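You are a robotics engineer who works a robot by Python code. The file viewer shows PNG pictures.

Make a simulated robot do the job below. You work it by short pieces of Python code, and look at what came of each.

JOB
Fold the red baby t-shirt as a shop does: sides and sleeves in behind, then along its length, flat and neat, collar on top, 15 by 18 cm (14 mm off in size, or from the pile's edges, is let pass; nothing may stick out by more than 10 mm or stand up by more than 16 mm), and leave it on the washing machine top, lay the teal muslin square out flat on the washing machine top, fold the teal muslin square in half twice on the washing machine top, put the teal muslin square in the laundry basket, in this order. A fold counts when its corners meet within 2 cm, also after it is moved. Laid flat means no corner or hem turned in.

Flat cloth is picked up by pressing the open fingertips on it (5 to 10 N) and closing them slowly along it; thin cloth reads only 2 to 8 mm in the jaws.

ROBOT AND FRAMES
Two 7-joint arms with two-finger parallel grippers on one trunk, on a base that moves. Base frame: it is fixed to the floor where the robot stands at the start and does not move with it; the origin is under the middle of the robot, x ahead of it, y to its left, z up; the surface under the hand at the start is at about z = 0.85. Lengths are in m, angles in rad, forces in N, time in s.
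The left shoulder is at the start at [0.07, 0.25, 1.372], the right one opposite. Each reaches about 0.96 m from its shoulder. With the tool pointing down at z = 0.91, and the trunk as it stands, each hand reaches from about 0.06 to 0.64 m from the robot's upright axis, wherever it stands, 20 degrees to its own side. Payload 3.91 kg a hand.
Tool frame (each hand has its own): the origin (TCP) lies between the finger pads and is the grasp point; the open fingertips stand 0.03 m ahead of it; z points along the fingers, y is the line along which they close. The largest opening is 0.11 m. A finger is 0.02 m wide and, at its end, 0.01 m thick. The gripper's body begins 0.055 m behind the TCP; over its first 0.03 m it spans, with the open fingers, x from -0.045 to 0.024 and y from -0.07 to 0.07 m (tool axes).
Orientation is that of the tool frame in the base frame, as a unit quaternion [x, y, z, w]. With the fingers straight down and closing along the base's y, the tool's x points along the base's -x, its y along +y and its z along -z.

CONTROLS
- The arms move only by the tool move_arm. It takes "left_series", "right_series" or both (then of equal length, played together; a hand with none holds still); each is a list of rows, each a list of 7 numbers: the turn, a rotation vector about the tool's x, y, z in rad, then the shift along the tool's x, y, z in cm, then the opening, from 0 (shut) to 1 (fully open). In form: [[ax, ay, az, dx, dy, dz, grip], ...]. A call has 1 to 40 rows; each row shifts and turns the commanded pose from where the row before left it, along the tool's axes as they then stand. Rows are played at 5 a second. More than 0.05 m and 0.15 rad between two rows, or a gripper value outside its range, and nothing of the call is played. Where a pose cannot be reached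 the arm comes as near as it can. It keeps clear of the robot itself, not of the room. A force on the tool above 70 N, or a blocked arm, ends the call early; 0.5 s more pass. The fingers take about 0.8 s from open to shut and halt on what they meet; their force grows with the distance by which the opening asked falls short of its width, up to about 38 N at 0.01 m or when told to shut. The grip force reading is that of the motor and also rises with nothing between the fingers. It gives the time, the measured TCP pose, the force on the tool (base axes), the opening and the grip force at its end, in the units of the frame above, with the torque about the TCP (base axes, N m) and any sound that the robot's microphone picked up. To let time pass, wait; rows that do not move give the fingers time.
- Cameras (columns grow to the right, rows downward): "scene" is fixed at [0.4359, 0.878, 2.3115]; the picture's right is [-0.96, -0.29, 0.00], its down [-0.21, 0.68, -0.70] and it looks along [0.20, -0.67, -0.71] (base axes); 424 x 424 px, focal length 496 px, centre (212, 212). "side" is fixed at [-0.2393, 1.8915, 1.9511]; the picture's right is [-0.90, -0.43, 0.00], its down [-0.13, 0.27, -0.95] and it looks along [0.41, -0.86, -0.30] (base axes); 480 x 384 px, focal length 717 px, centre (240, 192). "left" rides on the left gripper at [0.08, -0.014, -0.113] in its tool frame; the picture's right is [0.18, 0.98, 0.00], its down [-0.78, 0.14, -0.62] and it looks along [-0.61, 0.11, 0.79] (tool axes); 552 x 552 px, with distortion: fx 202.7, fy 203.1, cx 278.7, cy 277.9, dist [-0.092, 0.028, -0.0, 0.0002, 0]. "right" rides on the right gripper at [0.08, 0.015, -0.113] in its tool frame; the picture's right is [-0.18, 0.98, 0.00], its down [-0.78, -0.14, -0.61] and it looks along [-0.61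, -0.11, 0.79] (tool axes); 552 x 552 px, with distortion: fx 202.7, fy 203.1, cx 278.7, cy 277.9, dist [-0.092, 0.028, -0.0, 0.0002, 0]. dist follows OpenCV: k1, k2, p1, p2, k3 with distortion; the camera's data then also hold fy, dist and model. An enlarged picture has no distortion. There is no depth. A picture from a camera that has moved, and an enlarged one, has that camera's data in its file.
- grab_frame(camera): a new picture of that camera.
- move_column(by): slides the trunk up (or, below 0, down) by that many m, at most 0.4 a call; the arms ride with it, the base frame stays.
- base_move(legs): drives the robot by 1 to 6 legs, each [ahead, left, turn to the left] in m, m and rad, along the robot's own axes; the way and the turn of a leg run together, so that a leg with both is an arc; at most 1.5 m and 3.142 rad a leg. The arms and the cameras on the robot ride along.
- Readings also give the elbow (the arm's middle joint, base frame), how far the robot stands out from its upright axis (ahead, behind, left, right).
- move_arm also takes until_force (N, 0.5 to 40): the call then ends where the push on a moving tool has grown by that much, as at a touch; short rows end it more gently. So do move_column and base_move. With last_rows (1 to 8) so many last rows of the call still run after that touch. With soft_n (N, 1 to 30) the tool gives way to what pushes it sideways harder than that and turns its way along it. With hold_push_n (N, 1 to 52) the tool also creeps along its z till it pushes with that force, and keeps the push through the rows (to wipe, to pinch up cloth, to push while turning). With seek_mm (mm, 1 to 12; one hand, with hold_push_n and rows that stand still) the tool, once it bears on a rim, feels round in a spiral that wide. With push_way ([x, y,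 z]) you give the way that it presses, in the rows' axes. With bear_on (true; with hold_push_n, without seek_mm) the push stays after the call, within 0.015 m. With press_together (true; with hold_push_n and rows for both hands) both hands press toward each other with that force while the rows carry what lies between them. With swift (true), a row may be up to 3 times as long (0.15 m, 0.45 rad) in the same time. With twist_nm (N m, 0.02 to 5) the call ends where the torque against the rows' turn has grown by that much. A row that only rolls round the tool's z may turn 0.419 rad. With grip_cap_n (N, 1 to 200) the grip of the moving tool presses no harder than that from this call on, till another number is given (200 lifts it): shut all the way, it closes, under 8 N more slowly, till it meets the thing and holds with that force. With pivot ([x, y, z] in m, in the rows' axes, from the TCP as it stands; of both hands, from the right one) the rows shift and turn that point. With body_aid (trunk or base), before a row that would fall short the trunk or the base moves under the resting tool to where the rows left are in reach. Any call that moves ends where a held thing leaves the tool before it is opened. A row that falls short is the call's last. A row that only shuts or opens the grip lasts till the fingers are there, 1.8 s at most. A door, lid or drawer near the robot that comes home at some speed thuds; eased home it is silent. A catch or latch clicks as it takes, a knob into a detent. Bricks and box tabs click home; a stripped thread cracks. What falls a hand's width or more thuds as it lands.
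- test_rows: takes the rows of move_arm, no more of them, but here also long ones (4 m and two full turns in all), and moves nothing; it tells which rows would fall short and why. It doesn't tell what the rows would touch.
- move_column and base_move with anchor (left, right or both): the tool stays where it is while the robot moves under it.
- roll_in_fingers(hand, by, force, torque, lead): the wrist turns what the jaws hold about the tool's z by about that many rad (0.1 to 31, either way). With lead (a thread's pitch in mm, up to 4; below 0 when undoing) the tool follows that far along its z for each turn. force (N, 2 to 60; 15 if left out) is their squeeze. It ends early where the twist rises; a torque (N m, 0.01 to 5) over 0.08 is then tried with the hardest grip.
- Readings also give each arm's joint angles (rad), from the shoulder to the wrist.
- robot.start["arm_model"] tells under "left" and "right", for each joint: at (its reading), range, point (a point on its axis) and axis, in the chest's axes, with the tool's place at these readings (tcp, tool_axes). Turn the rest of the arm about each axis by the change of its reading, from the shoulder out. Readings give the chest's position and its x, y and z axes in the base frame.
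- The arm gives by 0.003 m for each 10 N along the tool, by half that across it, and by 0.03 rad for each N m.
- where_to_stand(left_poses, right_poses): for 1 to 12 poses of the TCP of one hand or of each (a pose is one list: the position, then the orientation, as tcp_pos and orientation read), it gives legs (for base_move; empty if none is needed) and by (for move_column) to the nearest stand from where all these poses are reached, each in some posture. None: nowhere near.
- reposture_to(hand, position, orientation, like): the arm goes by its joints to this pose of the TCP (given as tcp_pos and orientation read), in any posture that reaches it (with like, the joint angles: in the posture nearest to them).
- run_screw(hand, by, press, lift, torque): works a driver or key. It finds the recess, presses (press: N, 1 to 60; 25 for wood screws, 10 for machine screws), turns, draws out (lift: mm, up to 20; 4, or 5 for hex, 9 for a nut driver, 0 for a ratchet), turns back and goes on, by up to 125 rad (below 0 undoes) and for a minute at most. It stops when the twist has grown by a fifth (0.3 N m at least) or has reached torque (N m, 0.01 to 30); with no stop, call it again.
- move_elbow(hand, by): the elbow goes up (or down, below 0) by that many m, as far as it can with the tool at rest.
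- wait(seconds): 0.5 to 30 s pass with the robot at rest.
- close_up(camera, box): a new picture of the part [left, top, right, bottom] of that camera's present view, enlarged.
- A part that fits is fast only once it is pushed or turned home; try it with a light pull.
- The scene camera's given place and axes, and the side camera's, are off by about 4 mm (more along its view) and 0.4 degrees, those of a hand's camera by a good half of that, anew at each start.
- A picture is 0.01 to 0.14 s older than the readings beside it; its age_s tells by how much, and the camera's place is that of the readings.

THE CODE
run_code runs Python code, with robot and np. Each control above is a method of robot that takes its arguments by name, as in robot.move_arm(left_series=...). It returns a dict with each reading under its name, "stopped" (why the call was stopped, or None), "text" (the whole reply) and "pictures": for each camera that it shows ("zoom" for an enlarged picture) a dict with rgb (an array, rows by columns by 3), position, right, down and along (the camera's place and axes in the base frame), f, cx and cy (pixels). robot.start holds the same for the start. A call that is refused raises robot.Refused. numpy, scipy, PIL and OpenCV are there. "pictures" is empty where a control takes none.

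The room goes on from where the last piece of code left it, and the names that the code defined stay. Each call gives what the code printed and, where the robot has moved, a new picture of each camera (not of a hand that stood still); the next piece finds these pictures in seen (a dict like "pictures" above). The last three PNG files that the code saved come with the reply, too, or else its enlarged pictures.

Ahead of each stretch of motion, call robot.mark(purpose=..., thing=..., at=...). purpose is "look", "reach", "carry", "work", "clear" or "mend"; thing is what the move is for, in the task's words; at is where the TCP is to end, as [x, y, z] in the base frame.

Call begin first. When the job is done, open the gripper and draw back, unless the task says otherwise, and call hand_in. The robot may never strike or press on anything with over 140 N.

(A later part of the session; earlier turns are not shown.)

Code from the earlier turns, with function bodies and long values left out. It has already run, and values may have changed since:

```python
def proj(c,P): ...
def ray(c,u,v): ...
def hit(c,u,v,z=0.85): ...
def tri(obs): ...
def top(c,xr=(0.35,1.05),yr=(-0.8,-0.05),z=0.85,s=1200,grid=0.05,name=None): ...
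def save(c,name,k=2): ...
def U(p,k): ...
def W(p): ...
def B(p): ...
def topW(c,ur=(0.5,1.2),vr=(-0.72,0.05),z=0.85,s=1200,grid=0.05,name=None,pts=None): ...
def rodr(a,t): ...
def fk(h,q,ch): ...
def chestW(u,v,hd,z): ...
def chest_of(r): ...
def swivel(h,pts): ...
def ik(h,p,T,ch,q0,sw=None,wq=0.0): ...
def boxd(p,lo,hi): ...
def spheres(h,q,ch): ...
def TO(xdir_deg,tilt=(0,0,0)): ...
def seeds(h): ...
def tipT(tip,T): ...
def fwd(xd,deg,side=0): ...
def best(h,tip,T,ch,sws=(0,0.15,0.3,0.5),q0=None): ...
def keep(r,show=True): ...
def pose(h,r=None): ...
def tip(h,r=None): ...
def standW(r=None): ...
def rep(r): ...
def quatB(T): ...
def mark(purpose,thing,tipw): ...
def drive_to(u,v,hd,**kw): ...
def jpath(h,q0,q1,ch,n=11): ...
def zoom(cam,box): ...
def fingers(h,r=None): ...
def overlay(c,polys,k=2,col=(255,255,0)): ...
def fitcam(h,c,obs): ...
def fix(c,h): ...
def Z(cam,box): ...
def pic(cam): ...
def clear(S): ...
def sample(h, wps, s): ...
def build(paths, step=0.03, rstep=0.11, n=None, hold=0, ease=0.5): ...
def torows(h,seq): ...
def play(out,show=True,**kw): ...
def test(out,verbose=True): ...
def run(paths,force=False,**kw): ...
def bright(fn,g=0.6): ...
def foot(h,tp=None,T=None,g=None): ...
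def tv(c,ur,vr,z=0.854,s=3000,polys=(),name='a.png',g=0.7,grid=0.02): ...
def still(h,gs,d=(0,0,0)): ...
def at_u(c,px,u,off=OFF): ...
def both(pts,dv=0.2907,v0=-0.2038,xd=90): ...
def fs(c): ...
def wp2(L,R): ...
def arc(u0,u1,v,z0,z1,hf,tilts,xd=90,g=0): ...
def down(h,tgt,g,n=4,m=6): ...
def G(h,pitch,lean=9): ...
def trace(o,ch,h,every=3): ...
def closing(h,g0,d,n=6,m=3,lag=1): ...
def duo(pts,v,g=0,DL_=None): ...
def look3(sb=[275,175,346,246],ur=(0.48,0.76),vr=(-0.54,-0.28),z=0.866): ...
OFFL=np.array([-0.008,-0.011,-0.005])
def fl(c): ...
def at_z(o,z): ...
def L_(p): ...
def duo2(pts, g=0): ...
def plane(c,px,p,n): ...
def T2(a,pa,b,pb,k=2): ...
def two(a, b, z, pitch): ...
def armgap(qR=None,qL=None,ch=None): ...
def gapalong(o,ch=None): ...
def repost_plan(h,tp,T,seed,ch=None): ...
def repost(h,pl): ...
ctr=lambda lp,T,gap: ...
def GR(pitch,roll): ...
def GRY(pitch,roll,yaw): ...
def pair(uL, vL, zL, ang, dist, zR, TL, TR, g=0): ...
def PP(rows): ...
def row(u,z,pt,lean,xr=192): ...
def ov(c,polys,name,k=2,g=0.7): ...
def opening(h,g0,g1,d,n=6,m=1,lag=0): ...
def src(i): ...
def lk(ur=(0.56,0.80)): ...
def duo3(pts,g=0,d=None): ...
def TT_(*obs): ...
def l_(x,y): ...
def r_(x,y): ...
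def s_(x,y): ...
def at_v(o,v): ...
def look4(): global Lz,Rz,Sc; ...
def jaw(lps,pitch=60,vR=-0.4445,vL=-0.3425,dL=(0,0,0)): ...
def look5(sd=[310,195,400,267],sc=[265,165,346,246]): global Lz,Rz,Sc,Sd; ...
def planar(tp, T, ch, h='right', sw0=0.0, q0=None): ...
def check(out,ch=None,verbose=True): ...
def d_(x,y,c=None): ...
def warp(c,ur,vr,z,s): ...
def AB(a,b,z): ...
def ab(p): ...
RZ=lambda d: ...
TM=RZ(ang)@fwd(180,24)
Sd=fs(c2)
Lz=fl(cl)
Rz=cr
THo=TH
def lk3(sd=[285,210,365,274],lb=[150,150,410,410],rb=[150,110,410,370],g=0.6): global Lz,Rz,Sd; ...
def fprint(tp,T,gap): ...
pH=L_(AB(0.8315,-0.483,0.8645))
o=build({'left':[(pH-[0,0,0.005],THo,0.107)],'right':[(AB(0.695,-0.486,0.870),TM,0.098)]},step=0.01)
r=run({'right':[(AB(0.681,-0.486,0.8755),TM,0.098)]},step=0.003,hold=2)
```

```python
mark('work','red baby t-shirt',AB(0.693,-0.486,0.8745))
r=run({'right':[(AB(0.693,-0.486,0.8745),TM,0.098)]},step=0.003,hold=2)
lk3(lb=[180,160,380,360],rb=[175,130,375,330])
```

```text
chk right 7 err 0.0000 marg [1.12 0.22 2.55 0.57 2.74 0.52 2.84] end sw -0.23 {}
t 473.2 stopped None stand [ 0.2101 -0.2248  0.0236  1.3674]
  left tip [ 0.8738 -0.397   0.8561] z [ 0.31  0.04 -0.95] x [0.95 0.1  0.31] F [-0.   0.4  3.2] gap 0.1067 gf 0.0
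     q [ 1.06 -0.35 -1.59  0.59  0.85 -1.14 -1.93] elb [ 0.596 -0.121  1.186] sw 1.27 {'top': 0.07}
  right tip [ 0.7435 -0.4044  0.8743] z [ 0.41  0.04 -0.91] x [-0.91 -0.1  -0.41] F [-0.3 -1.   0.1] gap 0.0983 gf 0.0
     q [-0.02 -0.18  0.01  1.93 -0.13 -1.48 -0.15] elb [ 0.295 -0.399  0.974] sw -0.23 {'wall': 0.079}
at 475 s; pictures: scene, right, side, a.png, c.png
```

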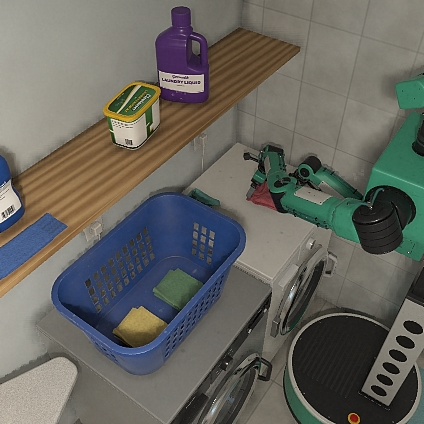

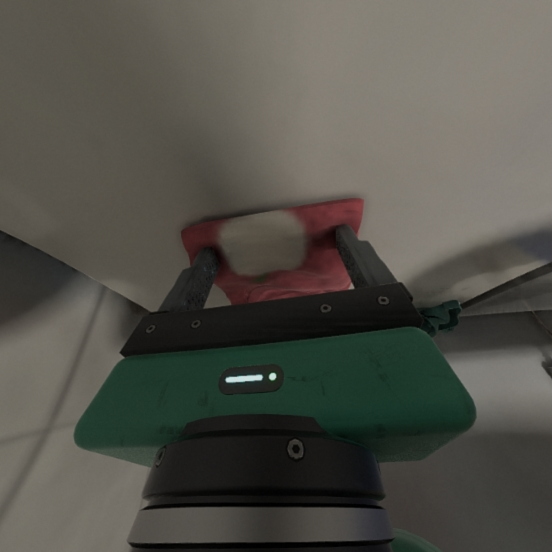

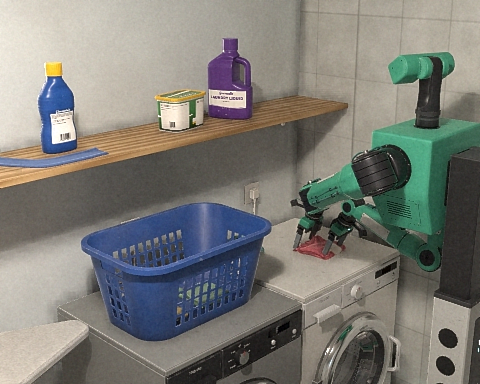

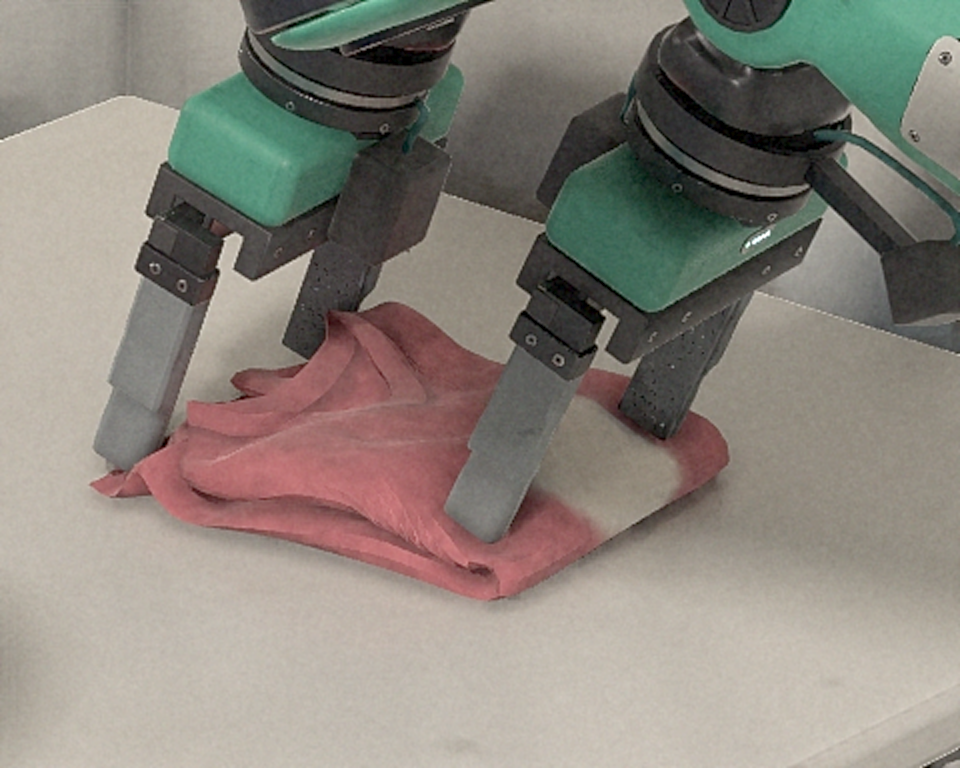

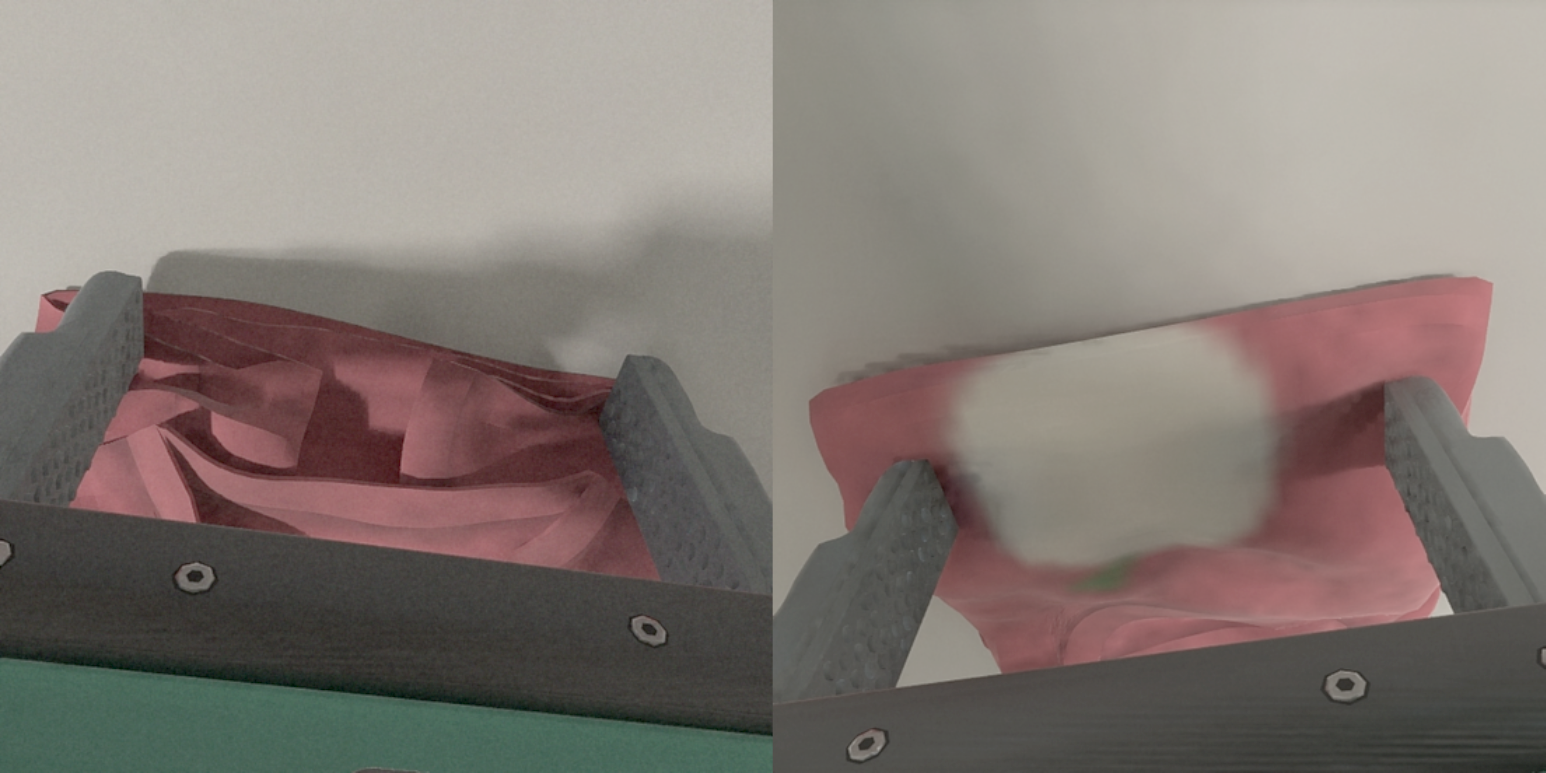

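```python
mark('mend','red baby t-shirt',AB(0.677,-0.486,0.8745))
r=run({'right':[(AB(0.676,-0.486,0.8745),TM,0.098)]},step=0.005,hold=1)
lk3(lb=[180,160,380,360],rb=[175,130,375,330])
```

```text
chk right 6 err 0.0000 marg [1.1  0.22 2.55 0.55 2.73 0.52 2.84] end sw -0.23 {}
t 476.4 stopped None stand [ 0.2101 -0.2248  0.0236  1.3674]
  left tip [ 0.8738 -0.3968  0.8562] z [ 0.31  0.04 -0.95] x [0.95 0.1  0.31] F [-0.   0.4  2.6] gap 0.1067 gf 0.1
     q [ 1.06 -0.35 -1.59  0.59  0.85 -1.14 -1.93] elb [ 0.596 -0.121  1.186] sw 1.27 {'top': 0.07}
  right tip [ 0.7266 -0.4064  0.8751] z [ 0.4   0.05 -0.91] x [-0.91 -0.1  -0.41] F [ 0.4 -0.9  0. ] gap 0.0983 gf 0.1
     q [-0.06 -0.18  0.01  1.97 -0.12 -1.49 -0.16] elb [ 0.279 -0.4    0.974] sw -0.23 {'wall': 0.079}
at 476 s; pictures: scene, right, side, a.png, c.png
```

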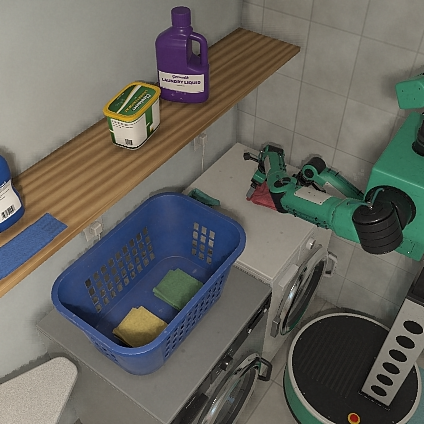

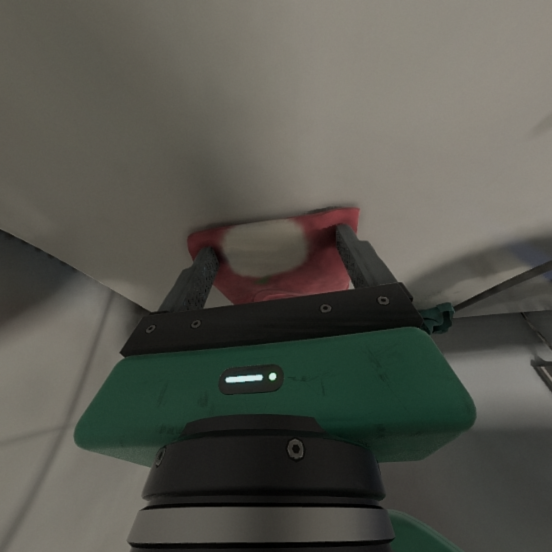

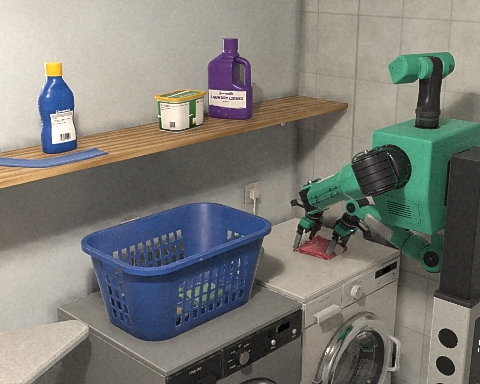

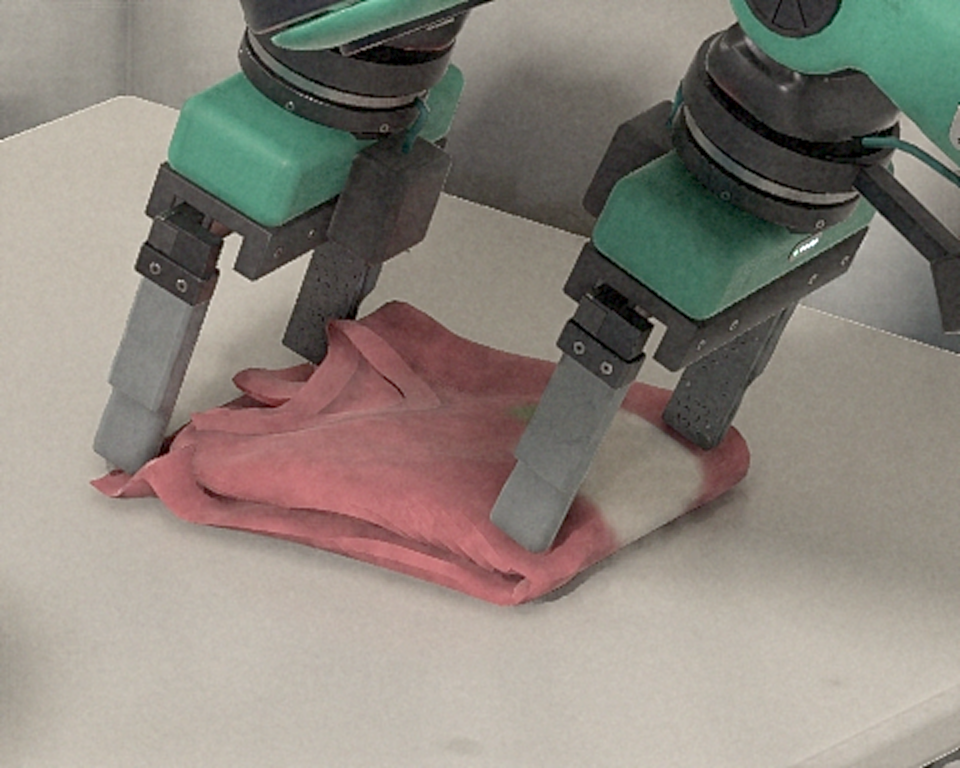

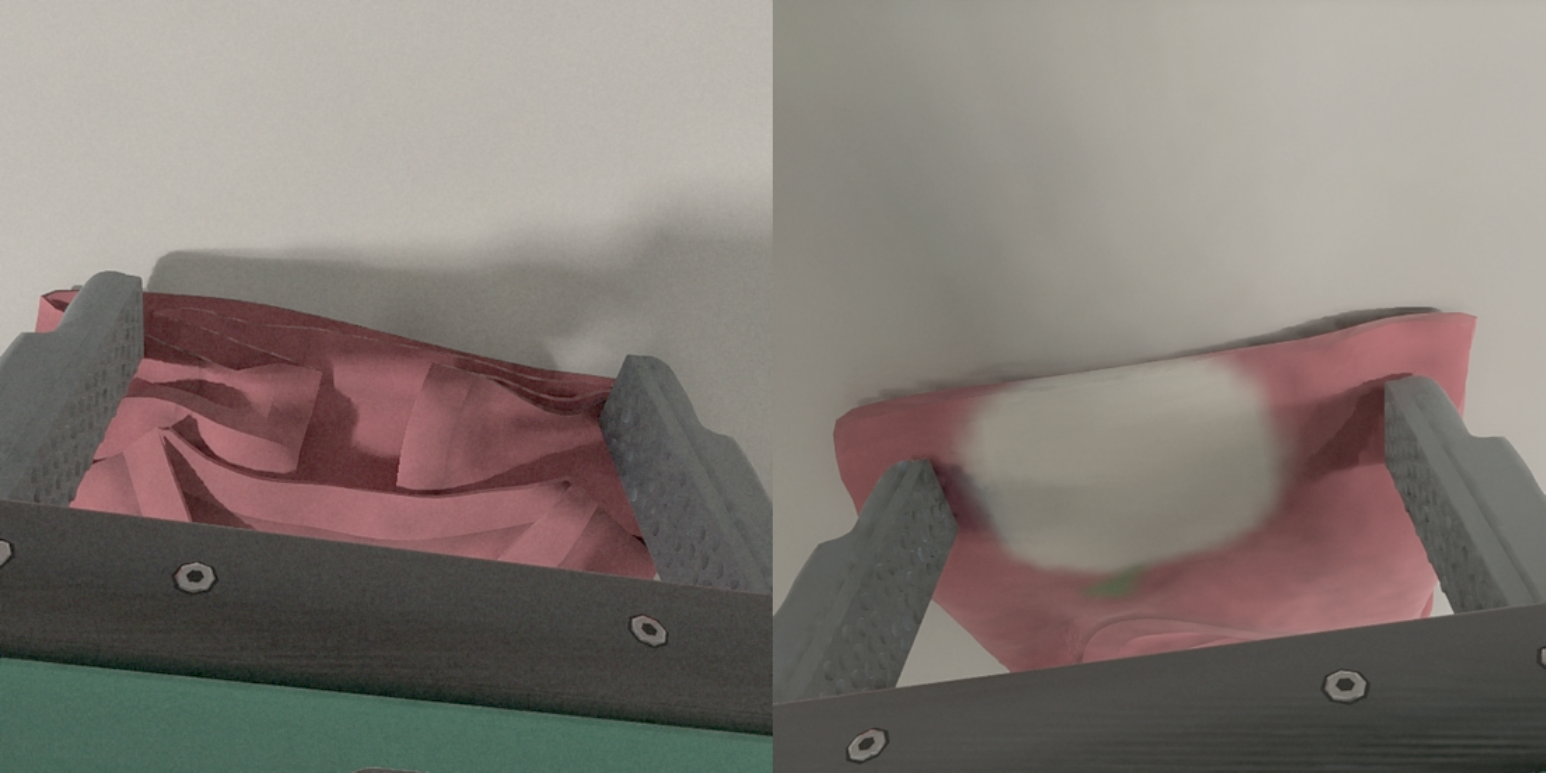

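```python
mark('work','red baby t-shirt',AB(0.693,-0.486,0.8745))
r=run({'right':[(AB(0.693,-0.486,0.8755),TM,0.098)]},step=0.005,hold=1)
lk3(lb=[180,160,380,360],rb=[175,130,375,330])
```

```text
chk right 6 err 0.0000 marg [1.11 0.22 2.55 0.56 2.74 0.52 2.84] end sw -0.23 {}
t 477.7 stopped None stand [ 0.2101 -0.2248  0.0236  1.3674]
  left tip [ 0.8738 -0.397   0.8561] z [ 0.31  0.04 -0.95] x [0.95 0.1  0.31] F [-0.1  0.5  3. ] gap 0.1067 gf 0.0
     q [ 1.06 -0.35 -1.59  0.59  0.85 -1.14 -1.93] elb [ 0.596 -0.121  1.186] sw 1.27 {'top': 0.07}
  right tip [ 0.7438 -0.4051  0.8749] z [ 0.4   0.05 -0.91] x [-0.91 -0.1  -0.41] F [-0.3 -0.5 -0.5] gap 0.0983 gf 0.0
     q [-0.01 -0.18  0.01  1.93 -0.12 -1.49 -0.16] elb [ 0.297 -0.4    0.974] sw -0.23 {'wall': 0.079}
at 479 s; pictures: scene, right, side, a.png, c.png
```

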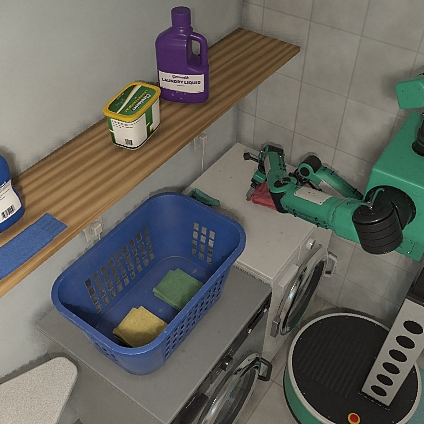

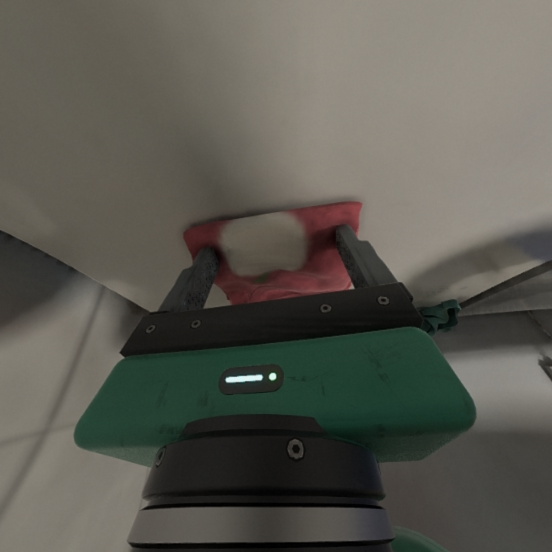

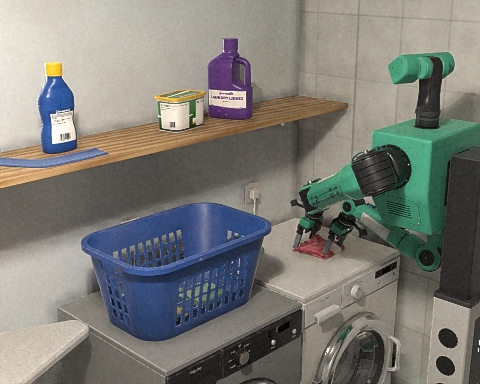

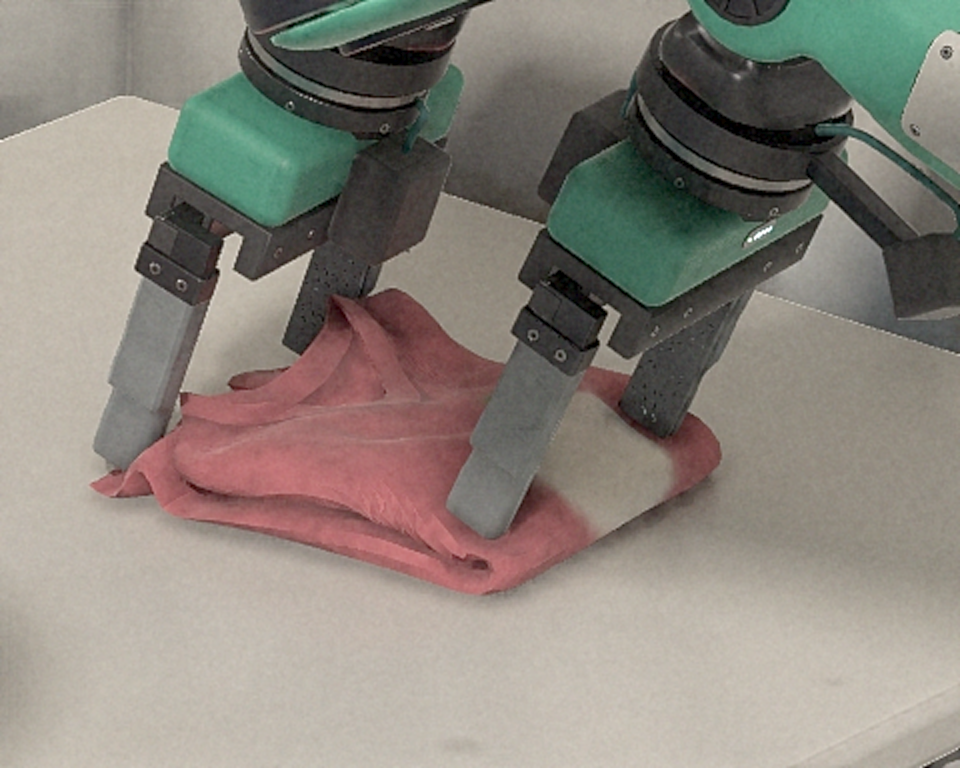

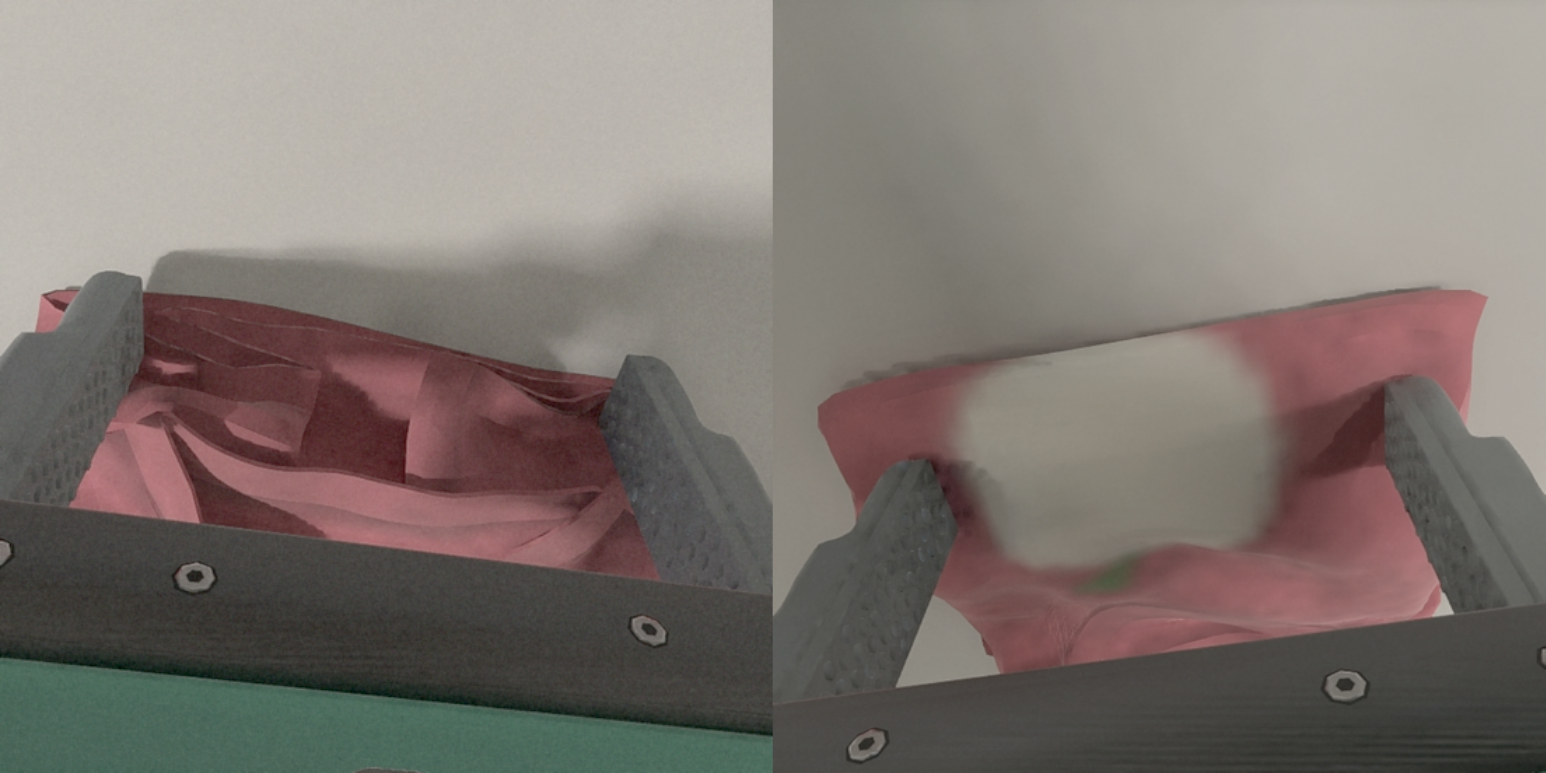

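```python
mark('mend','red baby t-shirt',AB(0.66,-0.486,0.869))
r=run({'right':[(AB(0.693,-0.486,0.862),TM,0.098)]},step=0.004,until_force=4)
print(ab(tip('right')))
zc=tip('right')[2]
if r is not None:
    r=run({'left':[(tip('left')+[0.002,0,0.03],THo,0.107)]},step=0.012)
lk3(lb=[180,160,380,360],rb=[175,130,375,330])
```

```text
chk right 4 err 0.0000 marg [1.13 0.23 2.55 0.6  2.74 0.52 2.85] end sw -0.23 {}
t 480.7 stopped stopped in row 4 (right hand): the force on the tool changed by as much as was asked; the commanded pose now lies on the row's line, as far along as the tool got stand [ 0.2101 -0.2248  0.0236  1.3673]
  left tip [ 0.874  -0.3971  0.8564] z [ 0.31  0.04 -0.95] x [0.95 0.1  0.31] F [0.2 0.6 1.9] gap 0.1067 gf 0.1
     q [ 1.06 -0.36 -1.59  0.59  0.85 -1.14 -1.93] elb [ 0.596 -0.122  1.186] sw 1.27 {'top': 0.07}
  right tip [ 0.7444 -0.4039  0.8688] z [ 0.4   0.05 -0.91] x [-0.91 -0.11 -0.41] F [-0.6 -1.1  2.3] gap 0.0983 gf 0.0
     q [-0.02 -0.18  0.01  1.92 -0.12 -1.48 -0.16] elb [ 0.296 -0.4    0.974] sw -0.23 {'wall': 0.079}
[ 0.6939 -0.4856  0.8688]
 chk left 4 err 0.0000 marg [1.87 0.04 0.98 0.54 2.   0.81 1.06] end sw 1.27 {}
t 481.9 stopped None stand [ 0.2101 -0.2248  0.0236  1.3673]
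  left tip [ 0.8763 -0.3965  0.8865] z [ 0.31  0.04 -0.95] x [0.94 0.11 0.31] F [0.  0.2 0.8] gap 0.1067 gf 0.0
     q [ 1.09 -0.32 -1.57  0.69  0.85 -1.21 -1.9 ] elb [ 0.608 -0.106  1.196] sw 1.27 {}
  right tip [ 0.7441 -0.4044  0.8689] z [ 0.41  0.05 -0.91] x [-0.91 -0.11 -0.41] F [ 0.3 -0.5  1.9] gap 0.0983 gf 0.0
     q [-0.02 -0.18  0.01  1.92 -0.12 -1.48 -0.16] elb [ 0.295 -0.401  0.974] sw -0.23 {'wall': 0.079}
at 482 s; pictures: scene, right, left, side, a.png, c.png
```

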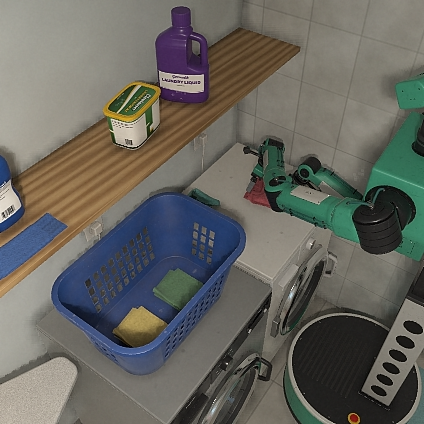

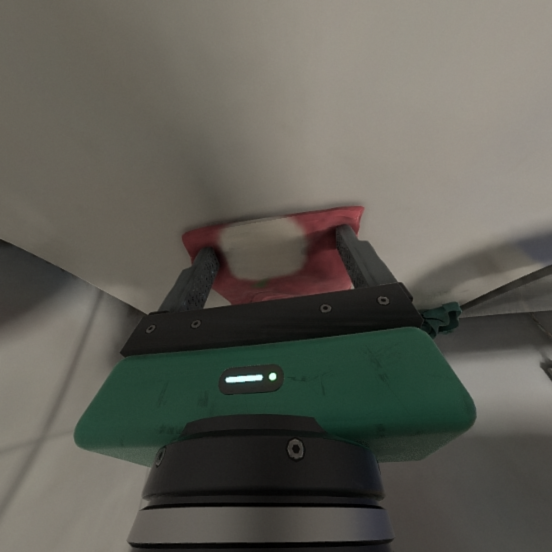

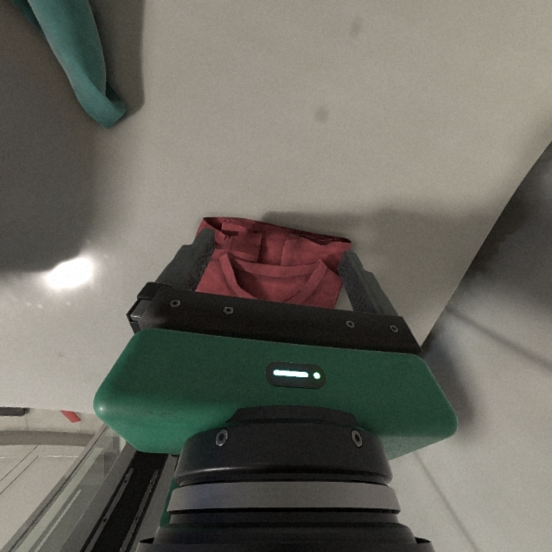

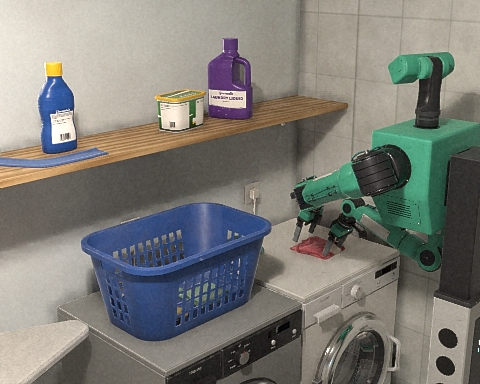

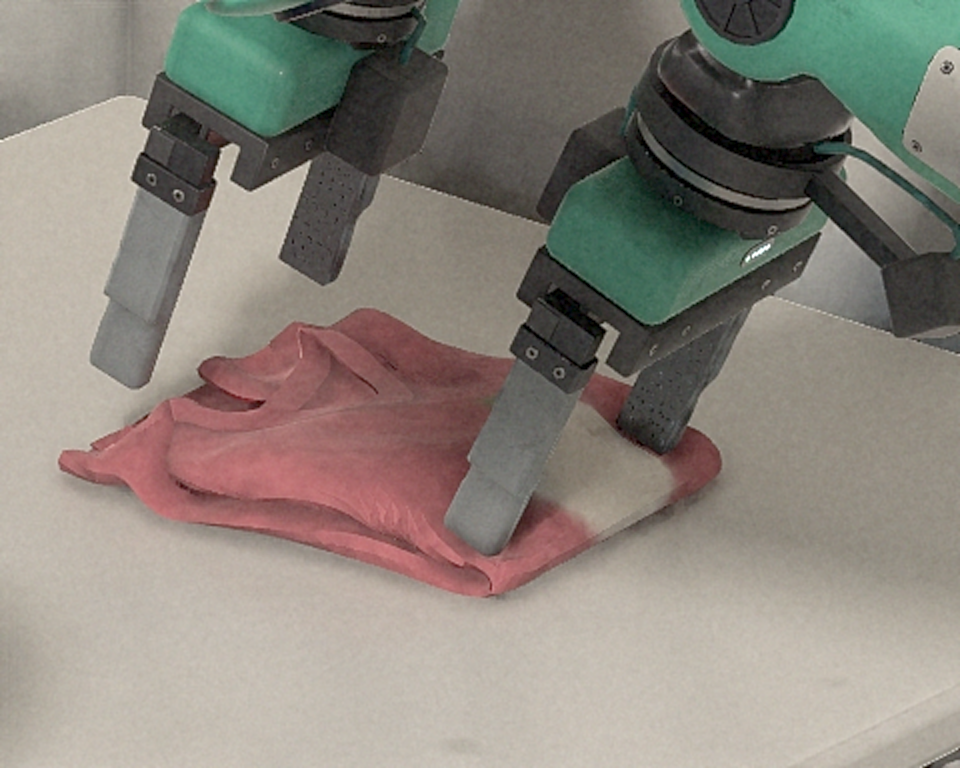

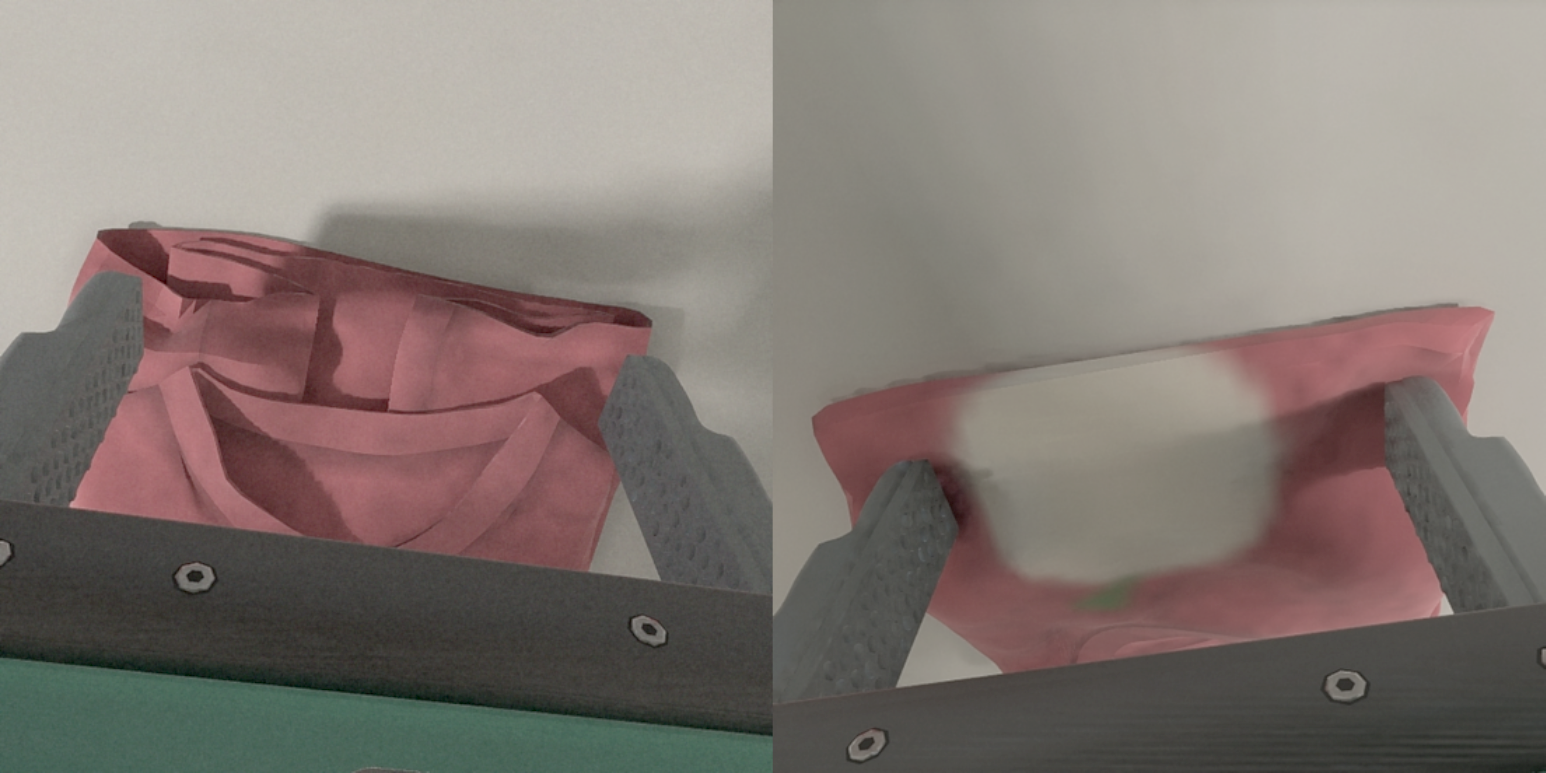

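```python
def TA(*o):
    P,e=TT_(*o);return ab(P),e
print('L tip',TA(l_(192,367),d_(168,402)))
print('R tip',TA(l_(540,394),d_(298,324)))
print('L hem',TA(l_(98,231),d_(60,462)))
print('R hem',ab(W(hit(*l_(651,320),0.862))))
print('R shoulder',TA(l_(614,462),d_(365,310)))
pS=AB(0.800,-0.483,0.872)
tv(Lz,(0.80,0.93),(-0.48,-0.29),z=0.874,s=5000,polys=fprint(pS,THo,0.100),name='a.png')
```

```text
L tip (array([ 0.8202, -0.4392,  0.8784]), array([2.4, 2.4]))
R tip (array([ 0.8253, -0.5248,  0.8778]), array([3.9, 3.9]))
L hem (array([ 0.8451, -0.4113,  0.86  ]), array([3., 3.]))
R hem [ 0.8489 -0.5511  0.862 ]
R shoulder (array([ 0.8117, -0.5474,  0.8791]), array([3.3, 3.3]))
at 482 s; pictures: a.png
```

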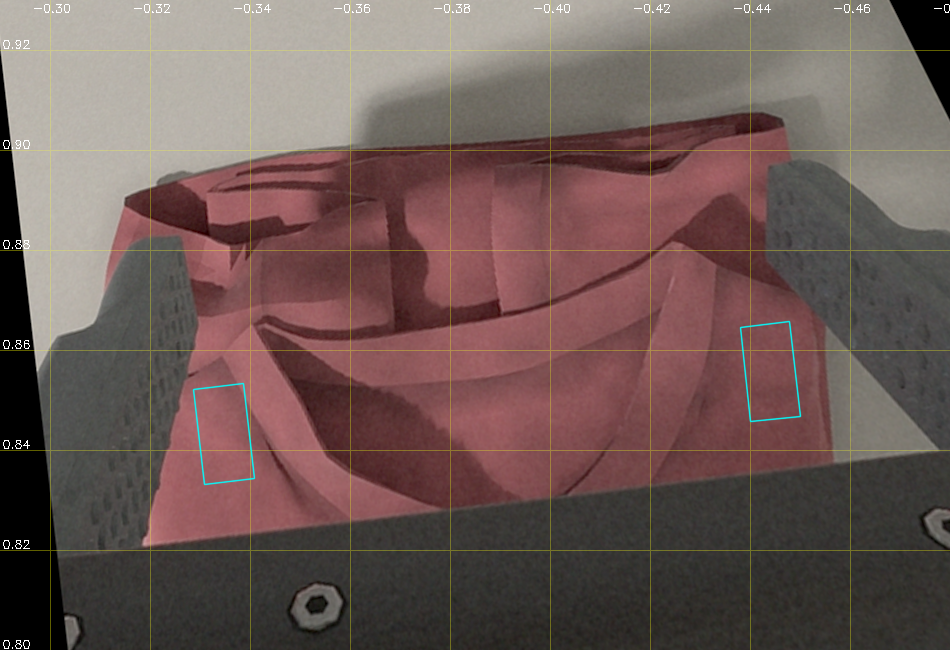

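```python
TM=fwd(180,24);THo=fwd(0,12)
mark('work','red baby t-shirt',(0.690,-0.392,0.8683))
r=run({'right':[((0.690,-0.392,0.8683),TM,0.098)],'left':[(L_((0.803,-0.384,0.893)),THo,0.102)]},step=0.009,rstep=0.03)
lk3(sd=[295,212,375,276],lb=[180,160,380,360],rb=[175,130,375,330])
tv(Lz,(0.75,0.88),(-0.48,-0.29),z=0.876,s=5000,polys=fprint((0.799,-0.384,0.876),THo,0.102),name='b.png')
```

```text
chk right 11 err 0.0000 marg [0.99 0.16 2.54 0.49 2.63 0.54 2.85] end sw -0.33 {}
 chk left 11 err 0.0000 marg [1.88 0.08 0.98 0.65 1.97 0.68 1.09] end sw 1.24 {'basket': 0.048}
t 485.2 stopped None stand [ 0.2101 -0.2248  0.0236  1.367 ]
  left tip [ 0.7954 -0.3949  0.8876] z [ 0.21 -0.01 -0.98] x [0.98 0.01 0.21] F [0.2 0.3 0.1] gap 0.1038 gf 0.0
     q [ 1.06 -0.18 -1.57  1.05  0.88 -1.33 -1.85] elb [ 0.613 -0.054  1.176] sw 1.23 {'basket': 0.044}
  right tip [ 0.6909 -0.3918  0.8688] z [ 0.4   0.   -0.92] x [-0.92 -0.   -0.4 ] F [ 1.3 -0.9  1.9] gap 0.0983 gf 0.1
     q [-0.16 -0.18 -0.07  2.04 -0.2  -1.47  0.  ] elb [ 0.24  -0.397  0.976] sw -0.26 {'wall': 0.079}
at 485 s; pictures: scene, right, left, side, a.png, c.png, b.png
```

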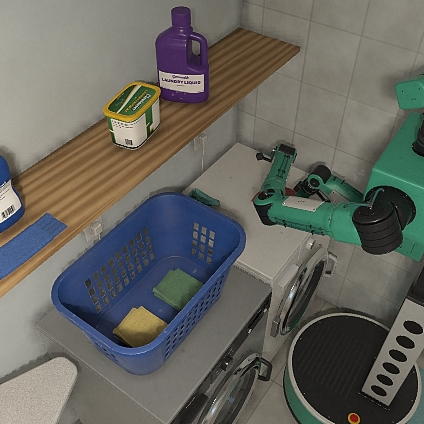

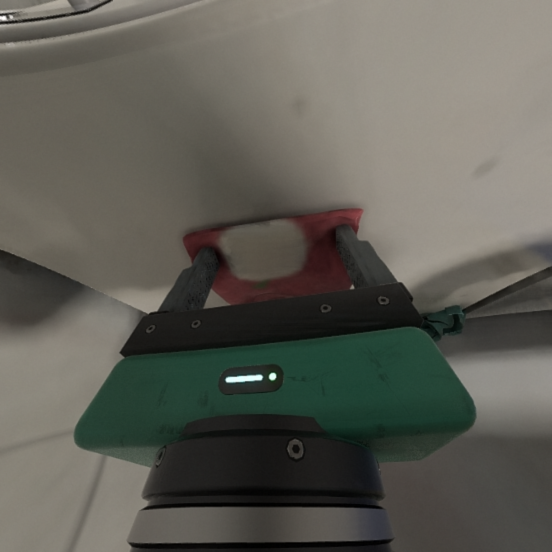

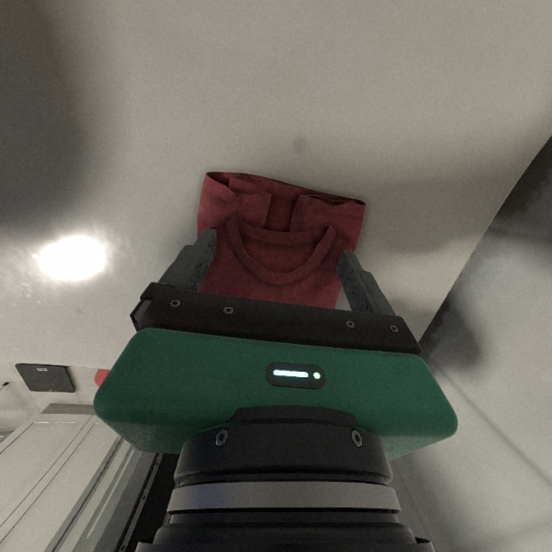

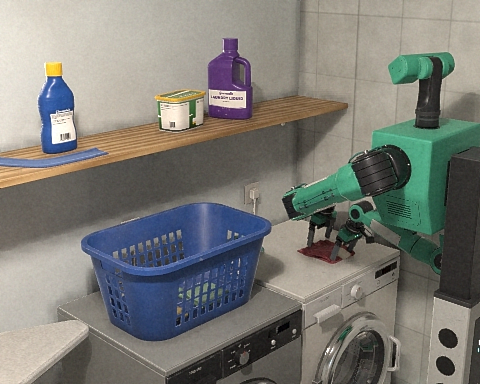

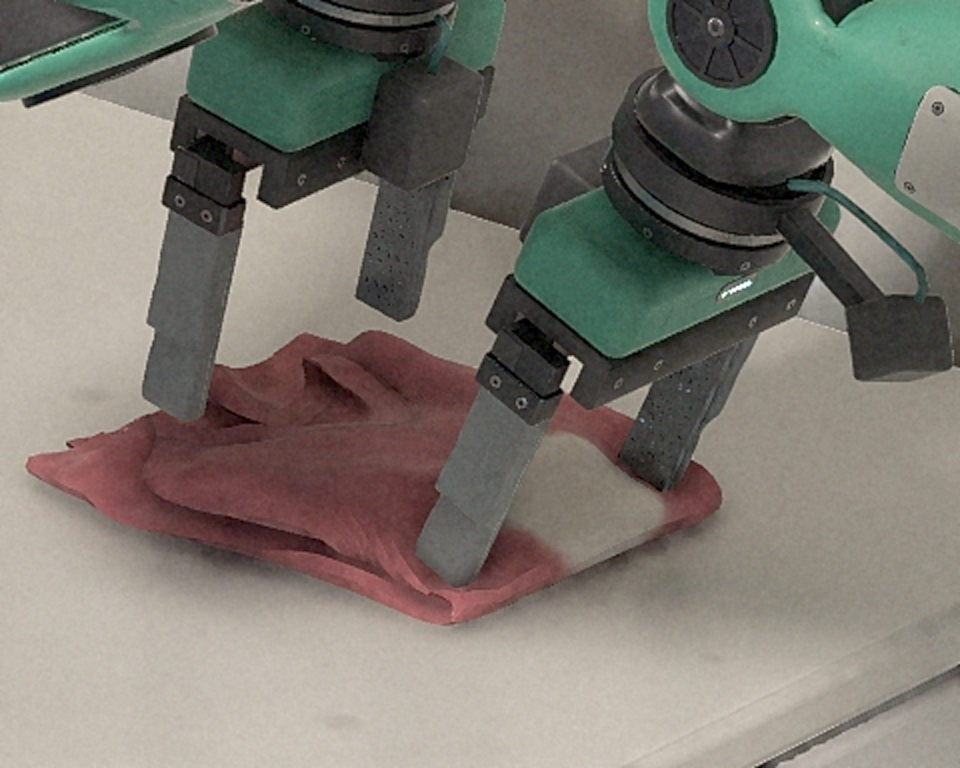

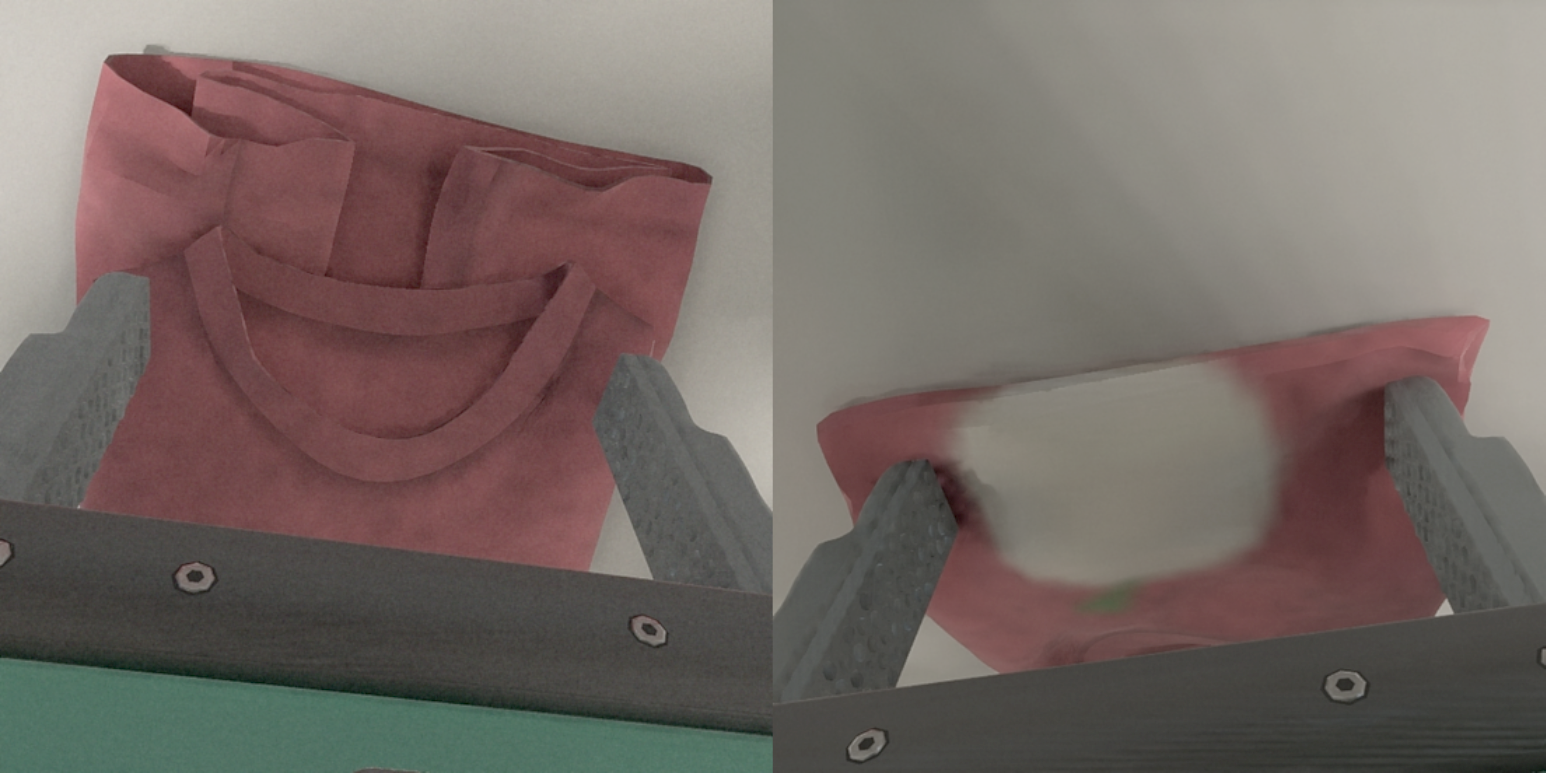

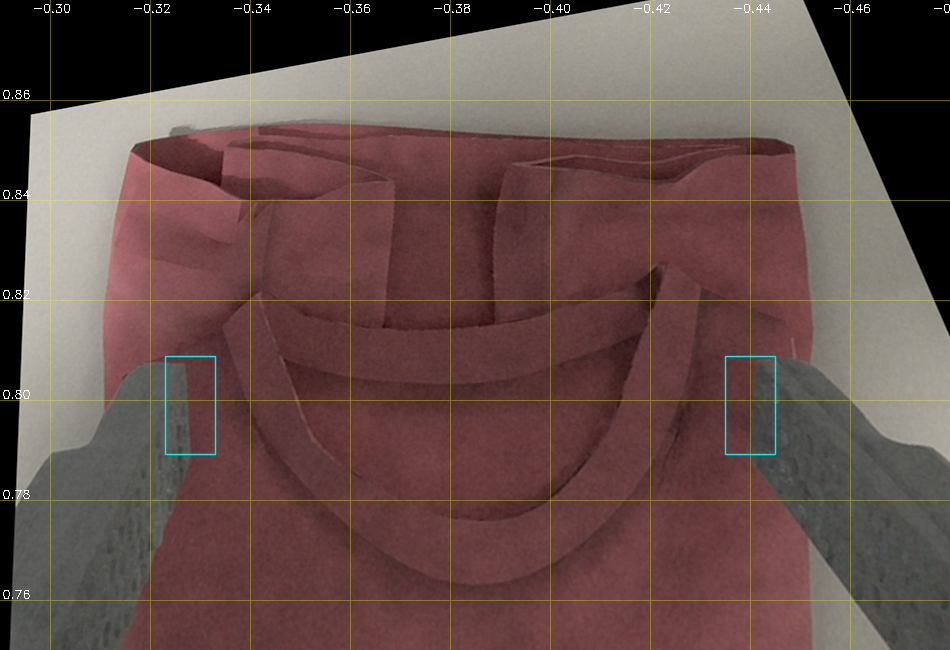

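```python
mark('work','red baby t-shirt',(0.809,-0.384,0.868))
r=run({'right':[((0.6905,-0.392,0.8668),TM,0.098)],'left':[(L_((0.799,-0.384,0.872)),THo,0.102)]},step=0.007,hold=3)
print(tip('left')-OFFL)
lk3(sd=[295,212,375,276],lb=[180,140,380,340],rb=[175,130,375,330])
```

```text
chk right 7 err 0.0000 marg [1.   0.22 2.5  0.49 2.66 0.54 3.  ] end sw -0.26 {}
 chk left 7 err 0.0000 marg [1.92 0.2  0.97 0.96 1.98 0.69 1.13] end sw 1.23 {'basket': 0.047}
t 486.9 stopped None stand [ 0.2101 -0.2248  0.0236  1.367 ]
  left tip [ 0.7907 -0.3956  0.8671] z [ 0.21  0.   -0.98] x [ 0.98 -0.01  0.21] F [0.1 0.1 0.4] gap 0.1018 gf 0.1
     q [ 1.03 -0.2  -1.59  1.    0.86 -1.31 -1.87] elb [ 0.607 -0.06   1.167] sw 1.23 {'basket': 0.049}
  right tip [ 0.6901 -0.3921  0.8678] z [ 0.41 -0.   -0.91] x [-0.91 -0.   -0.41] F [ 1.1 -0.7  4.6] gap 0.0983 gf 0.1
     q [-0.16 -0.18 -0.08  2.04 -0.21 -1.45  0.01] elb [ 0.239 -0.398  0.976] sw -0.26 {'wall': 0.079}
[ 0.7987 -0.3846  0.8721]
at 489 s; pictures: scene, left, side, a.png, c.png
```

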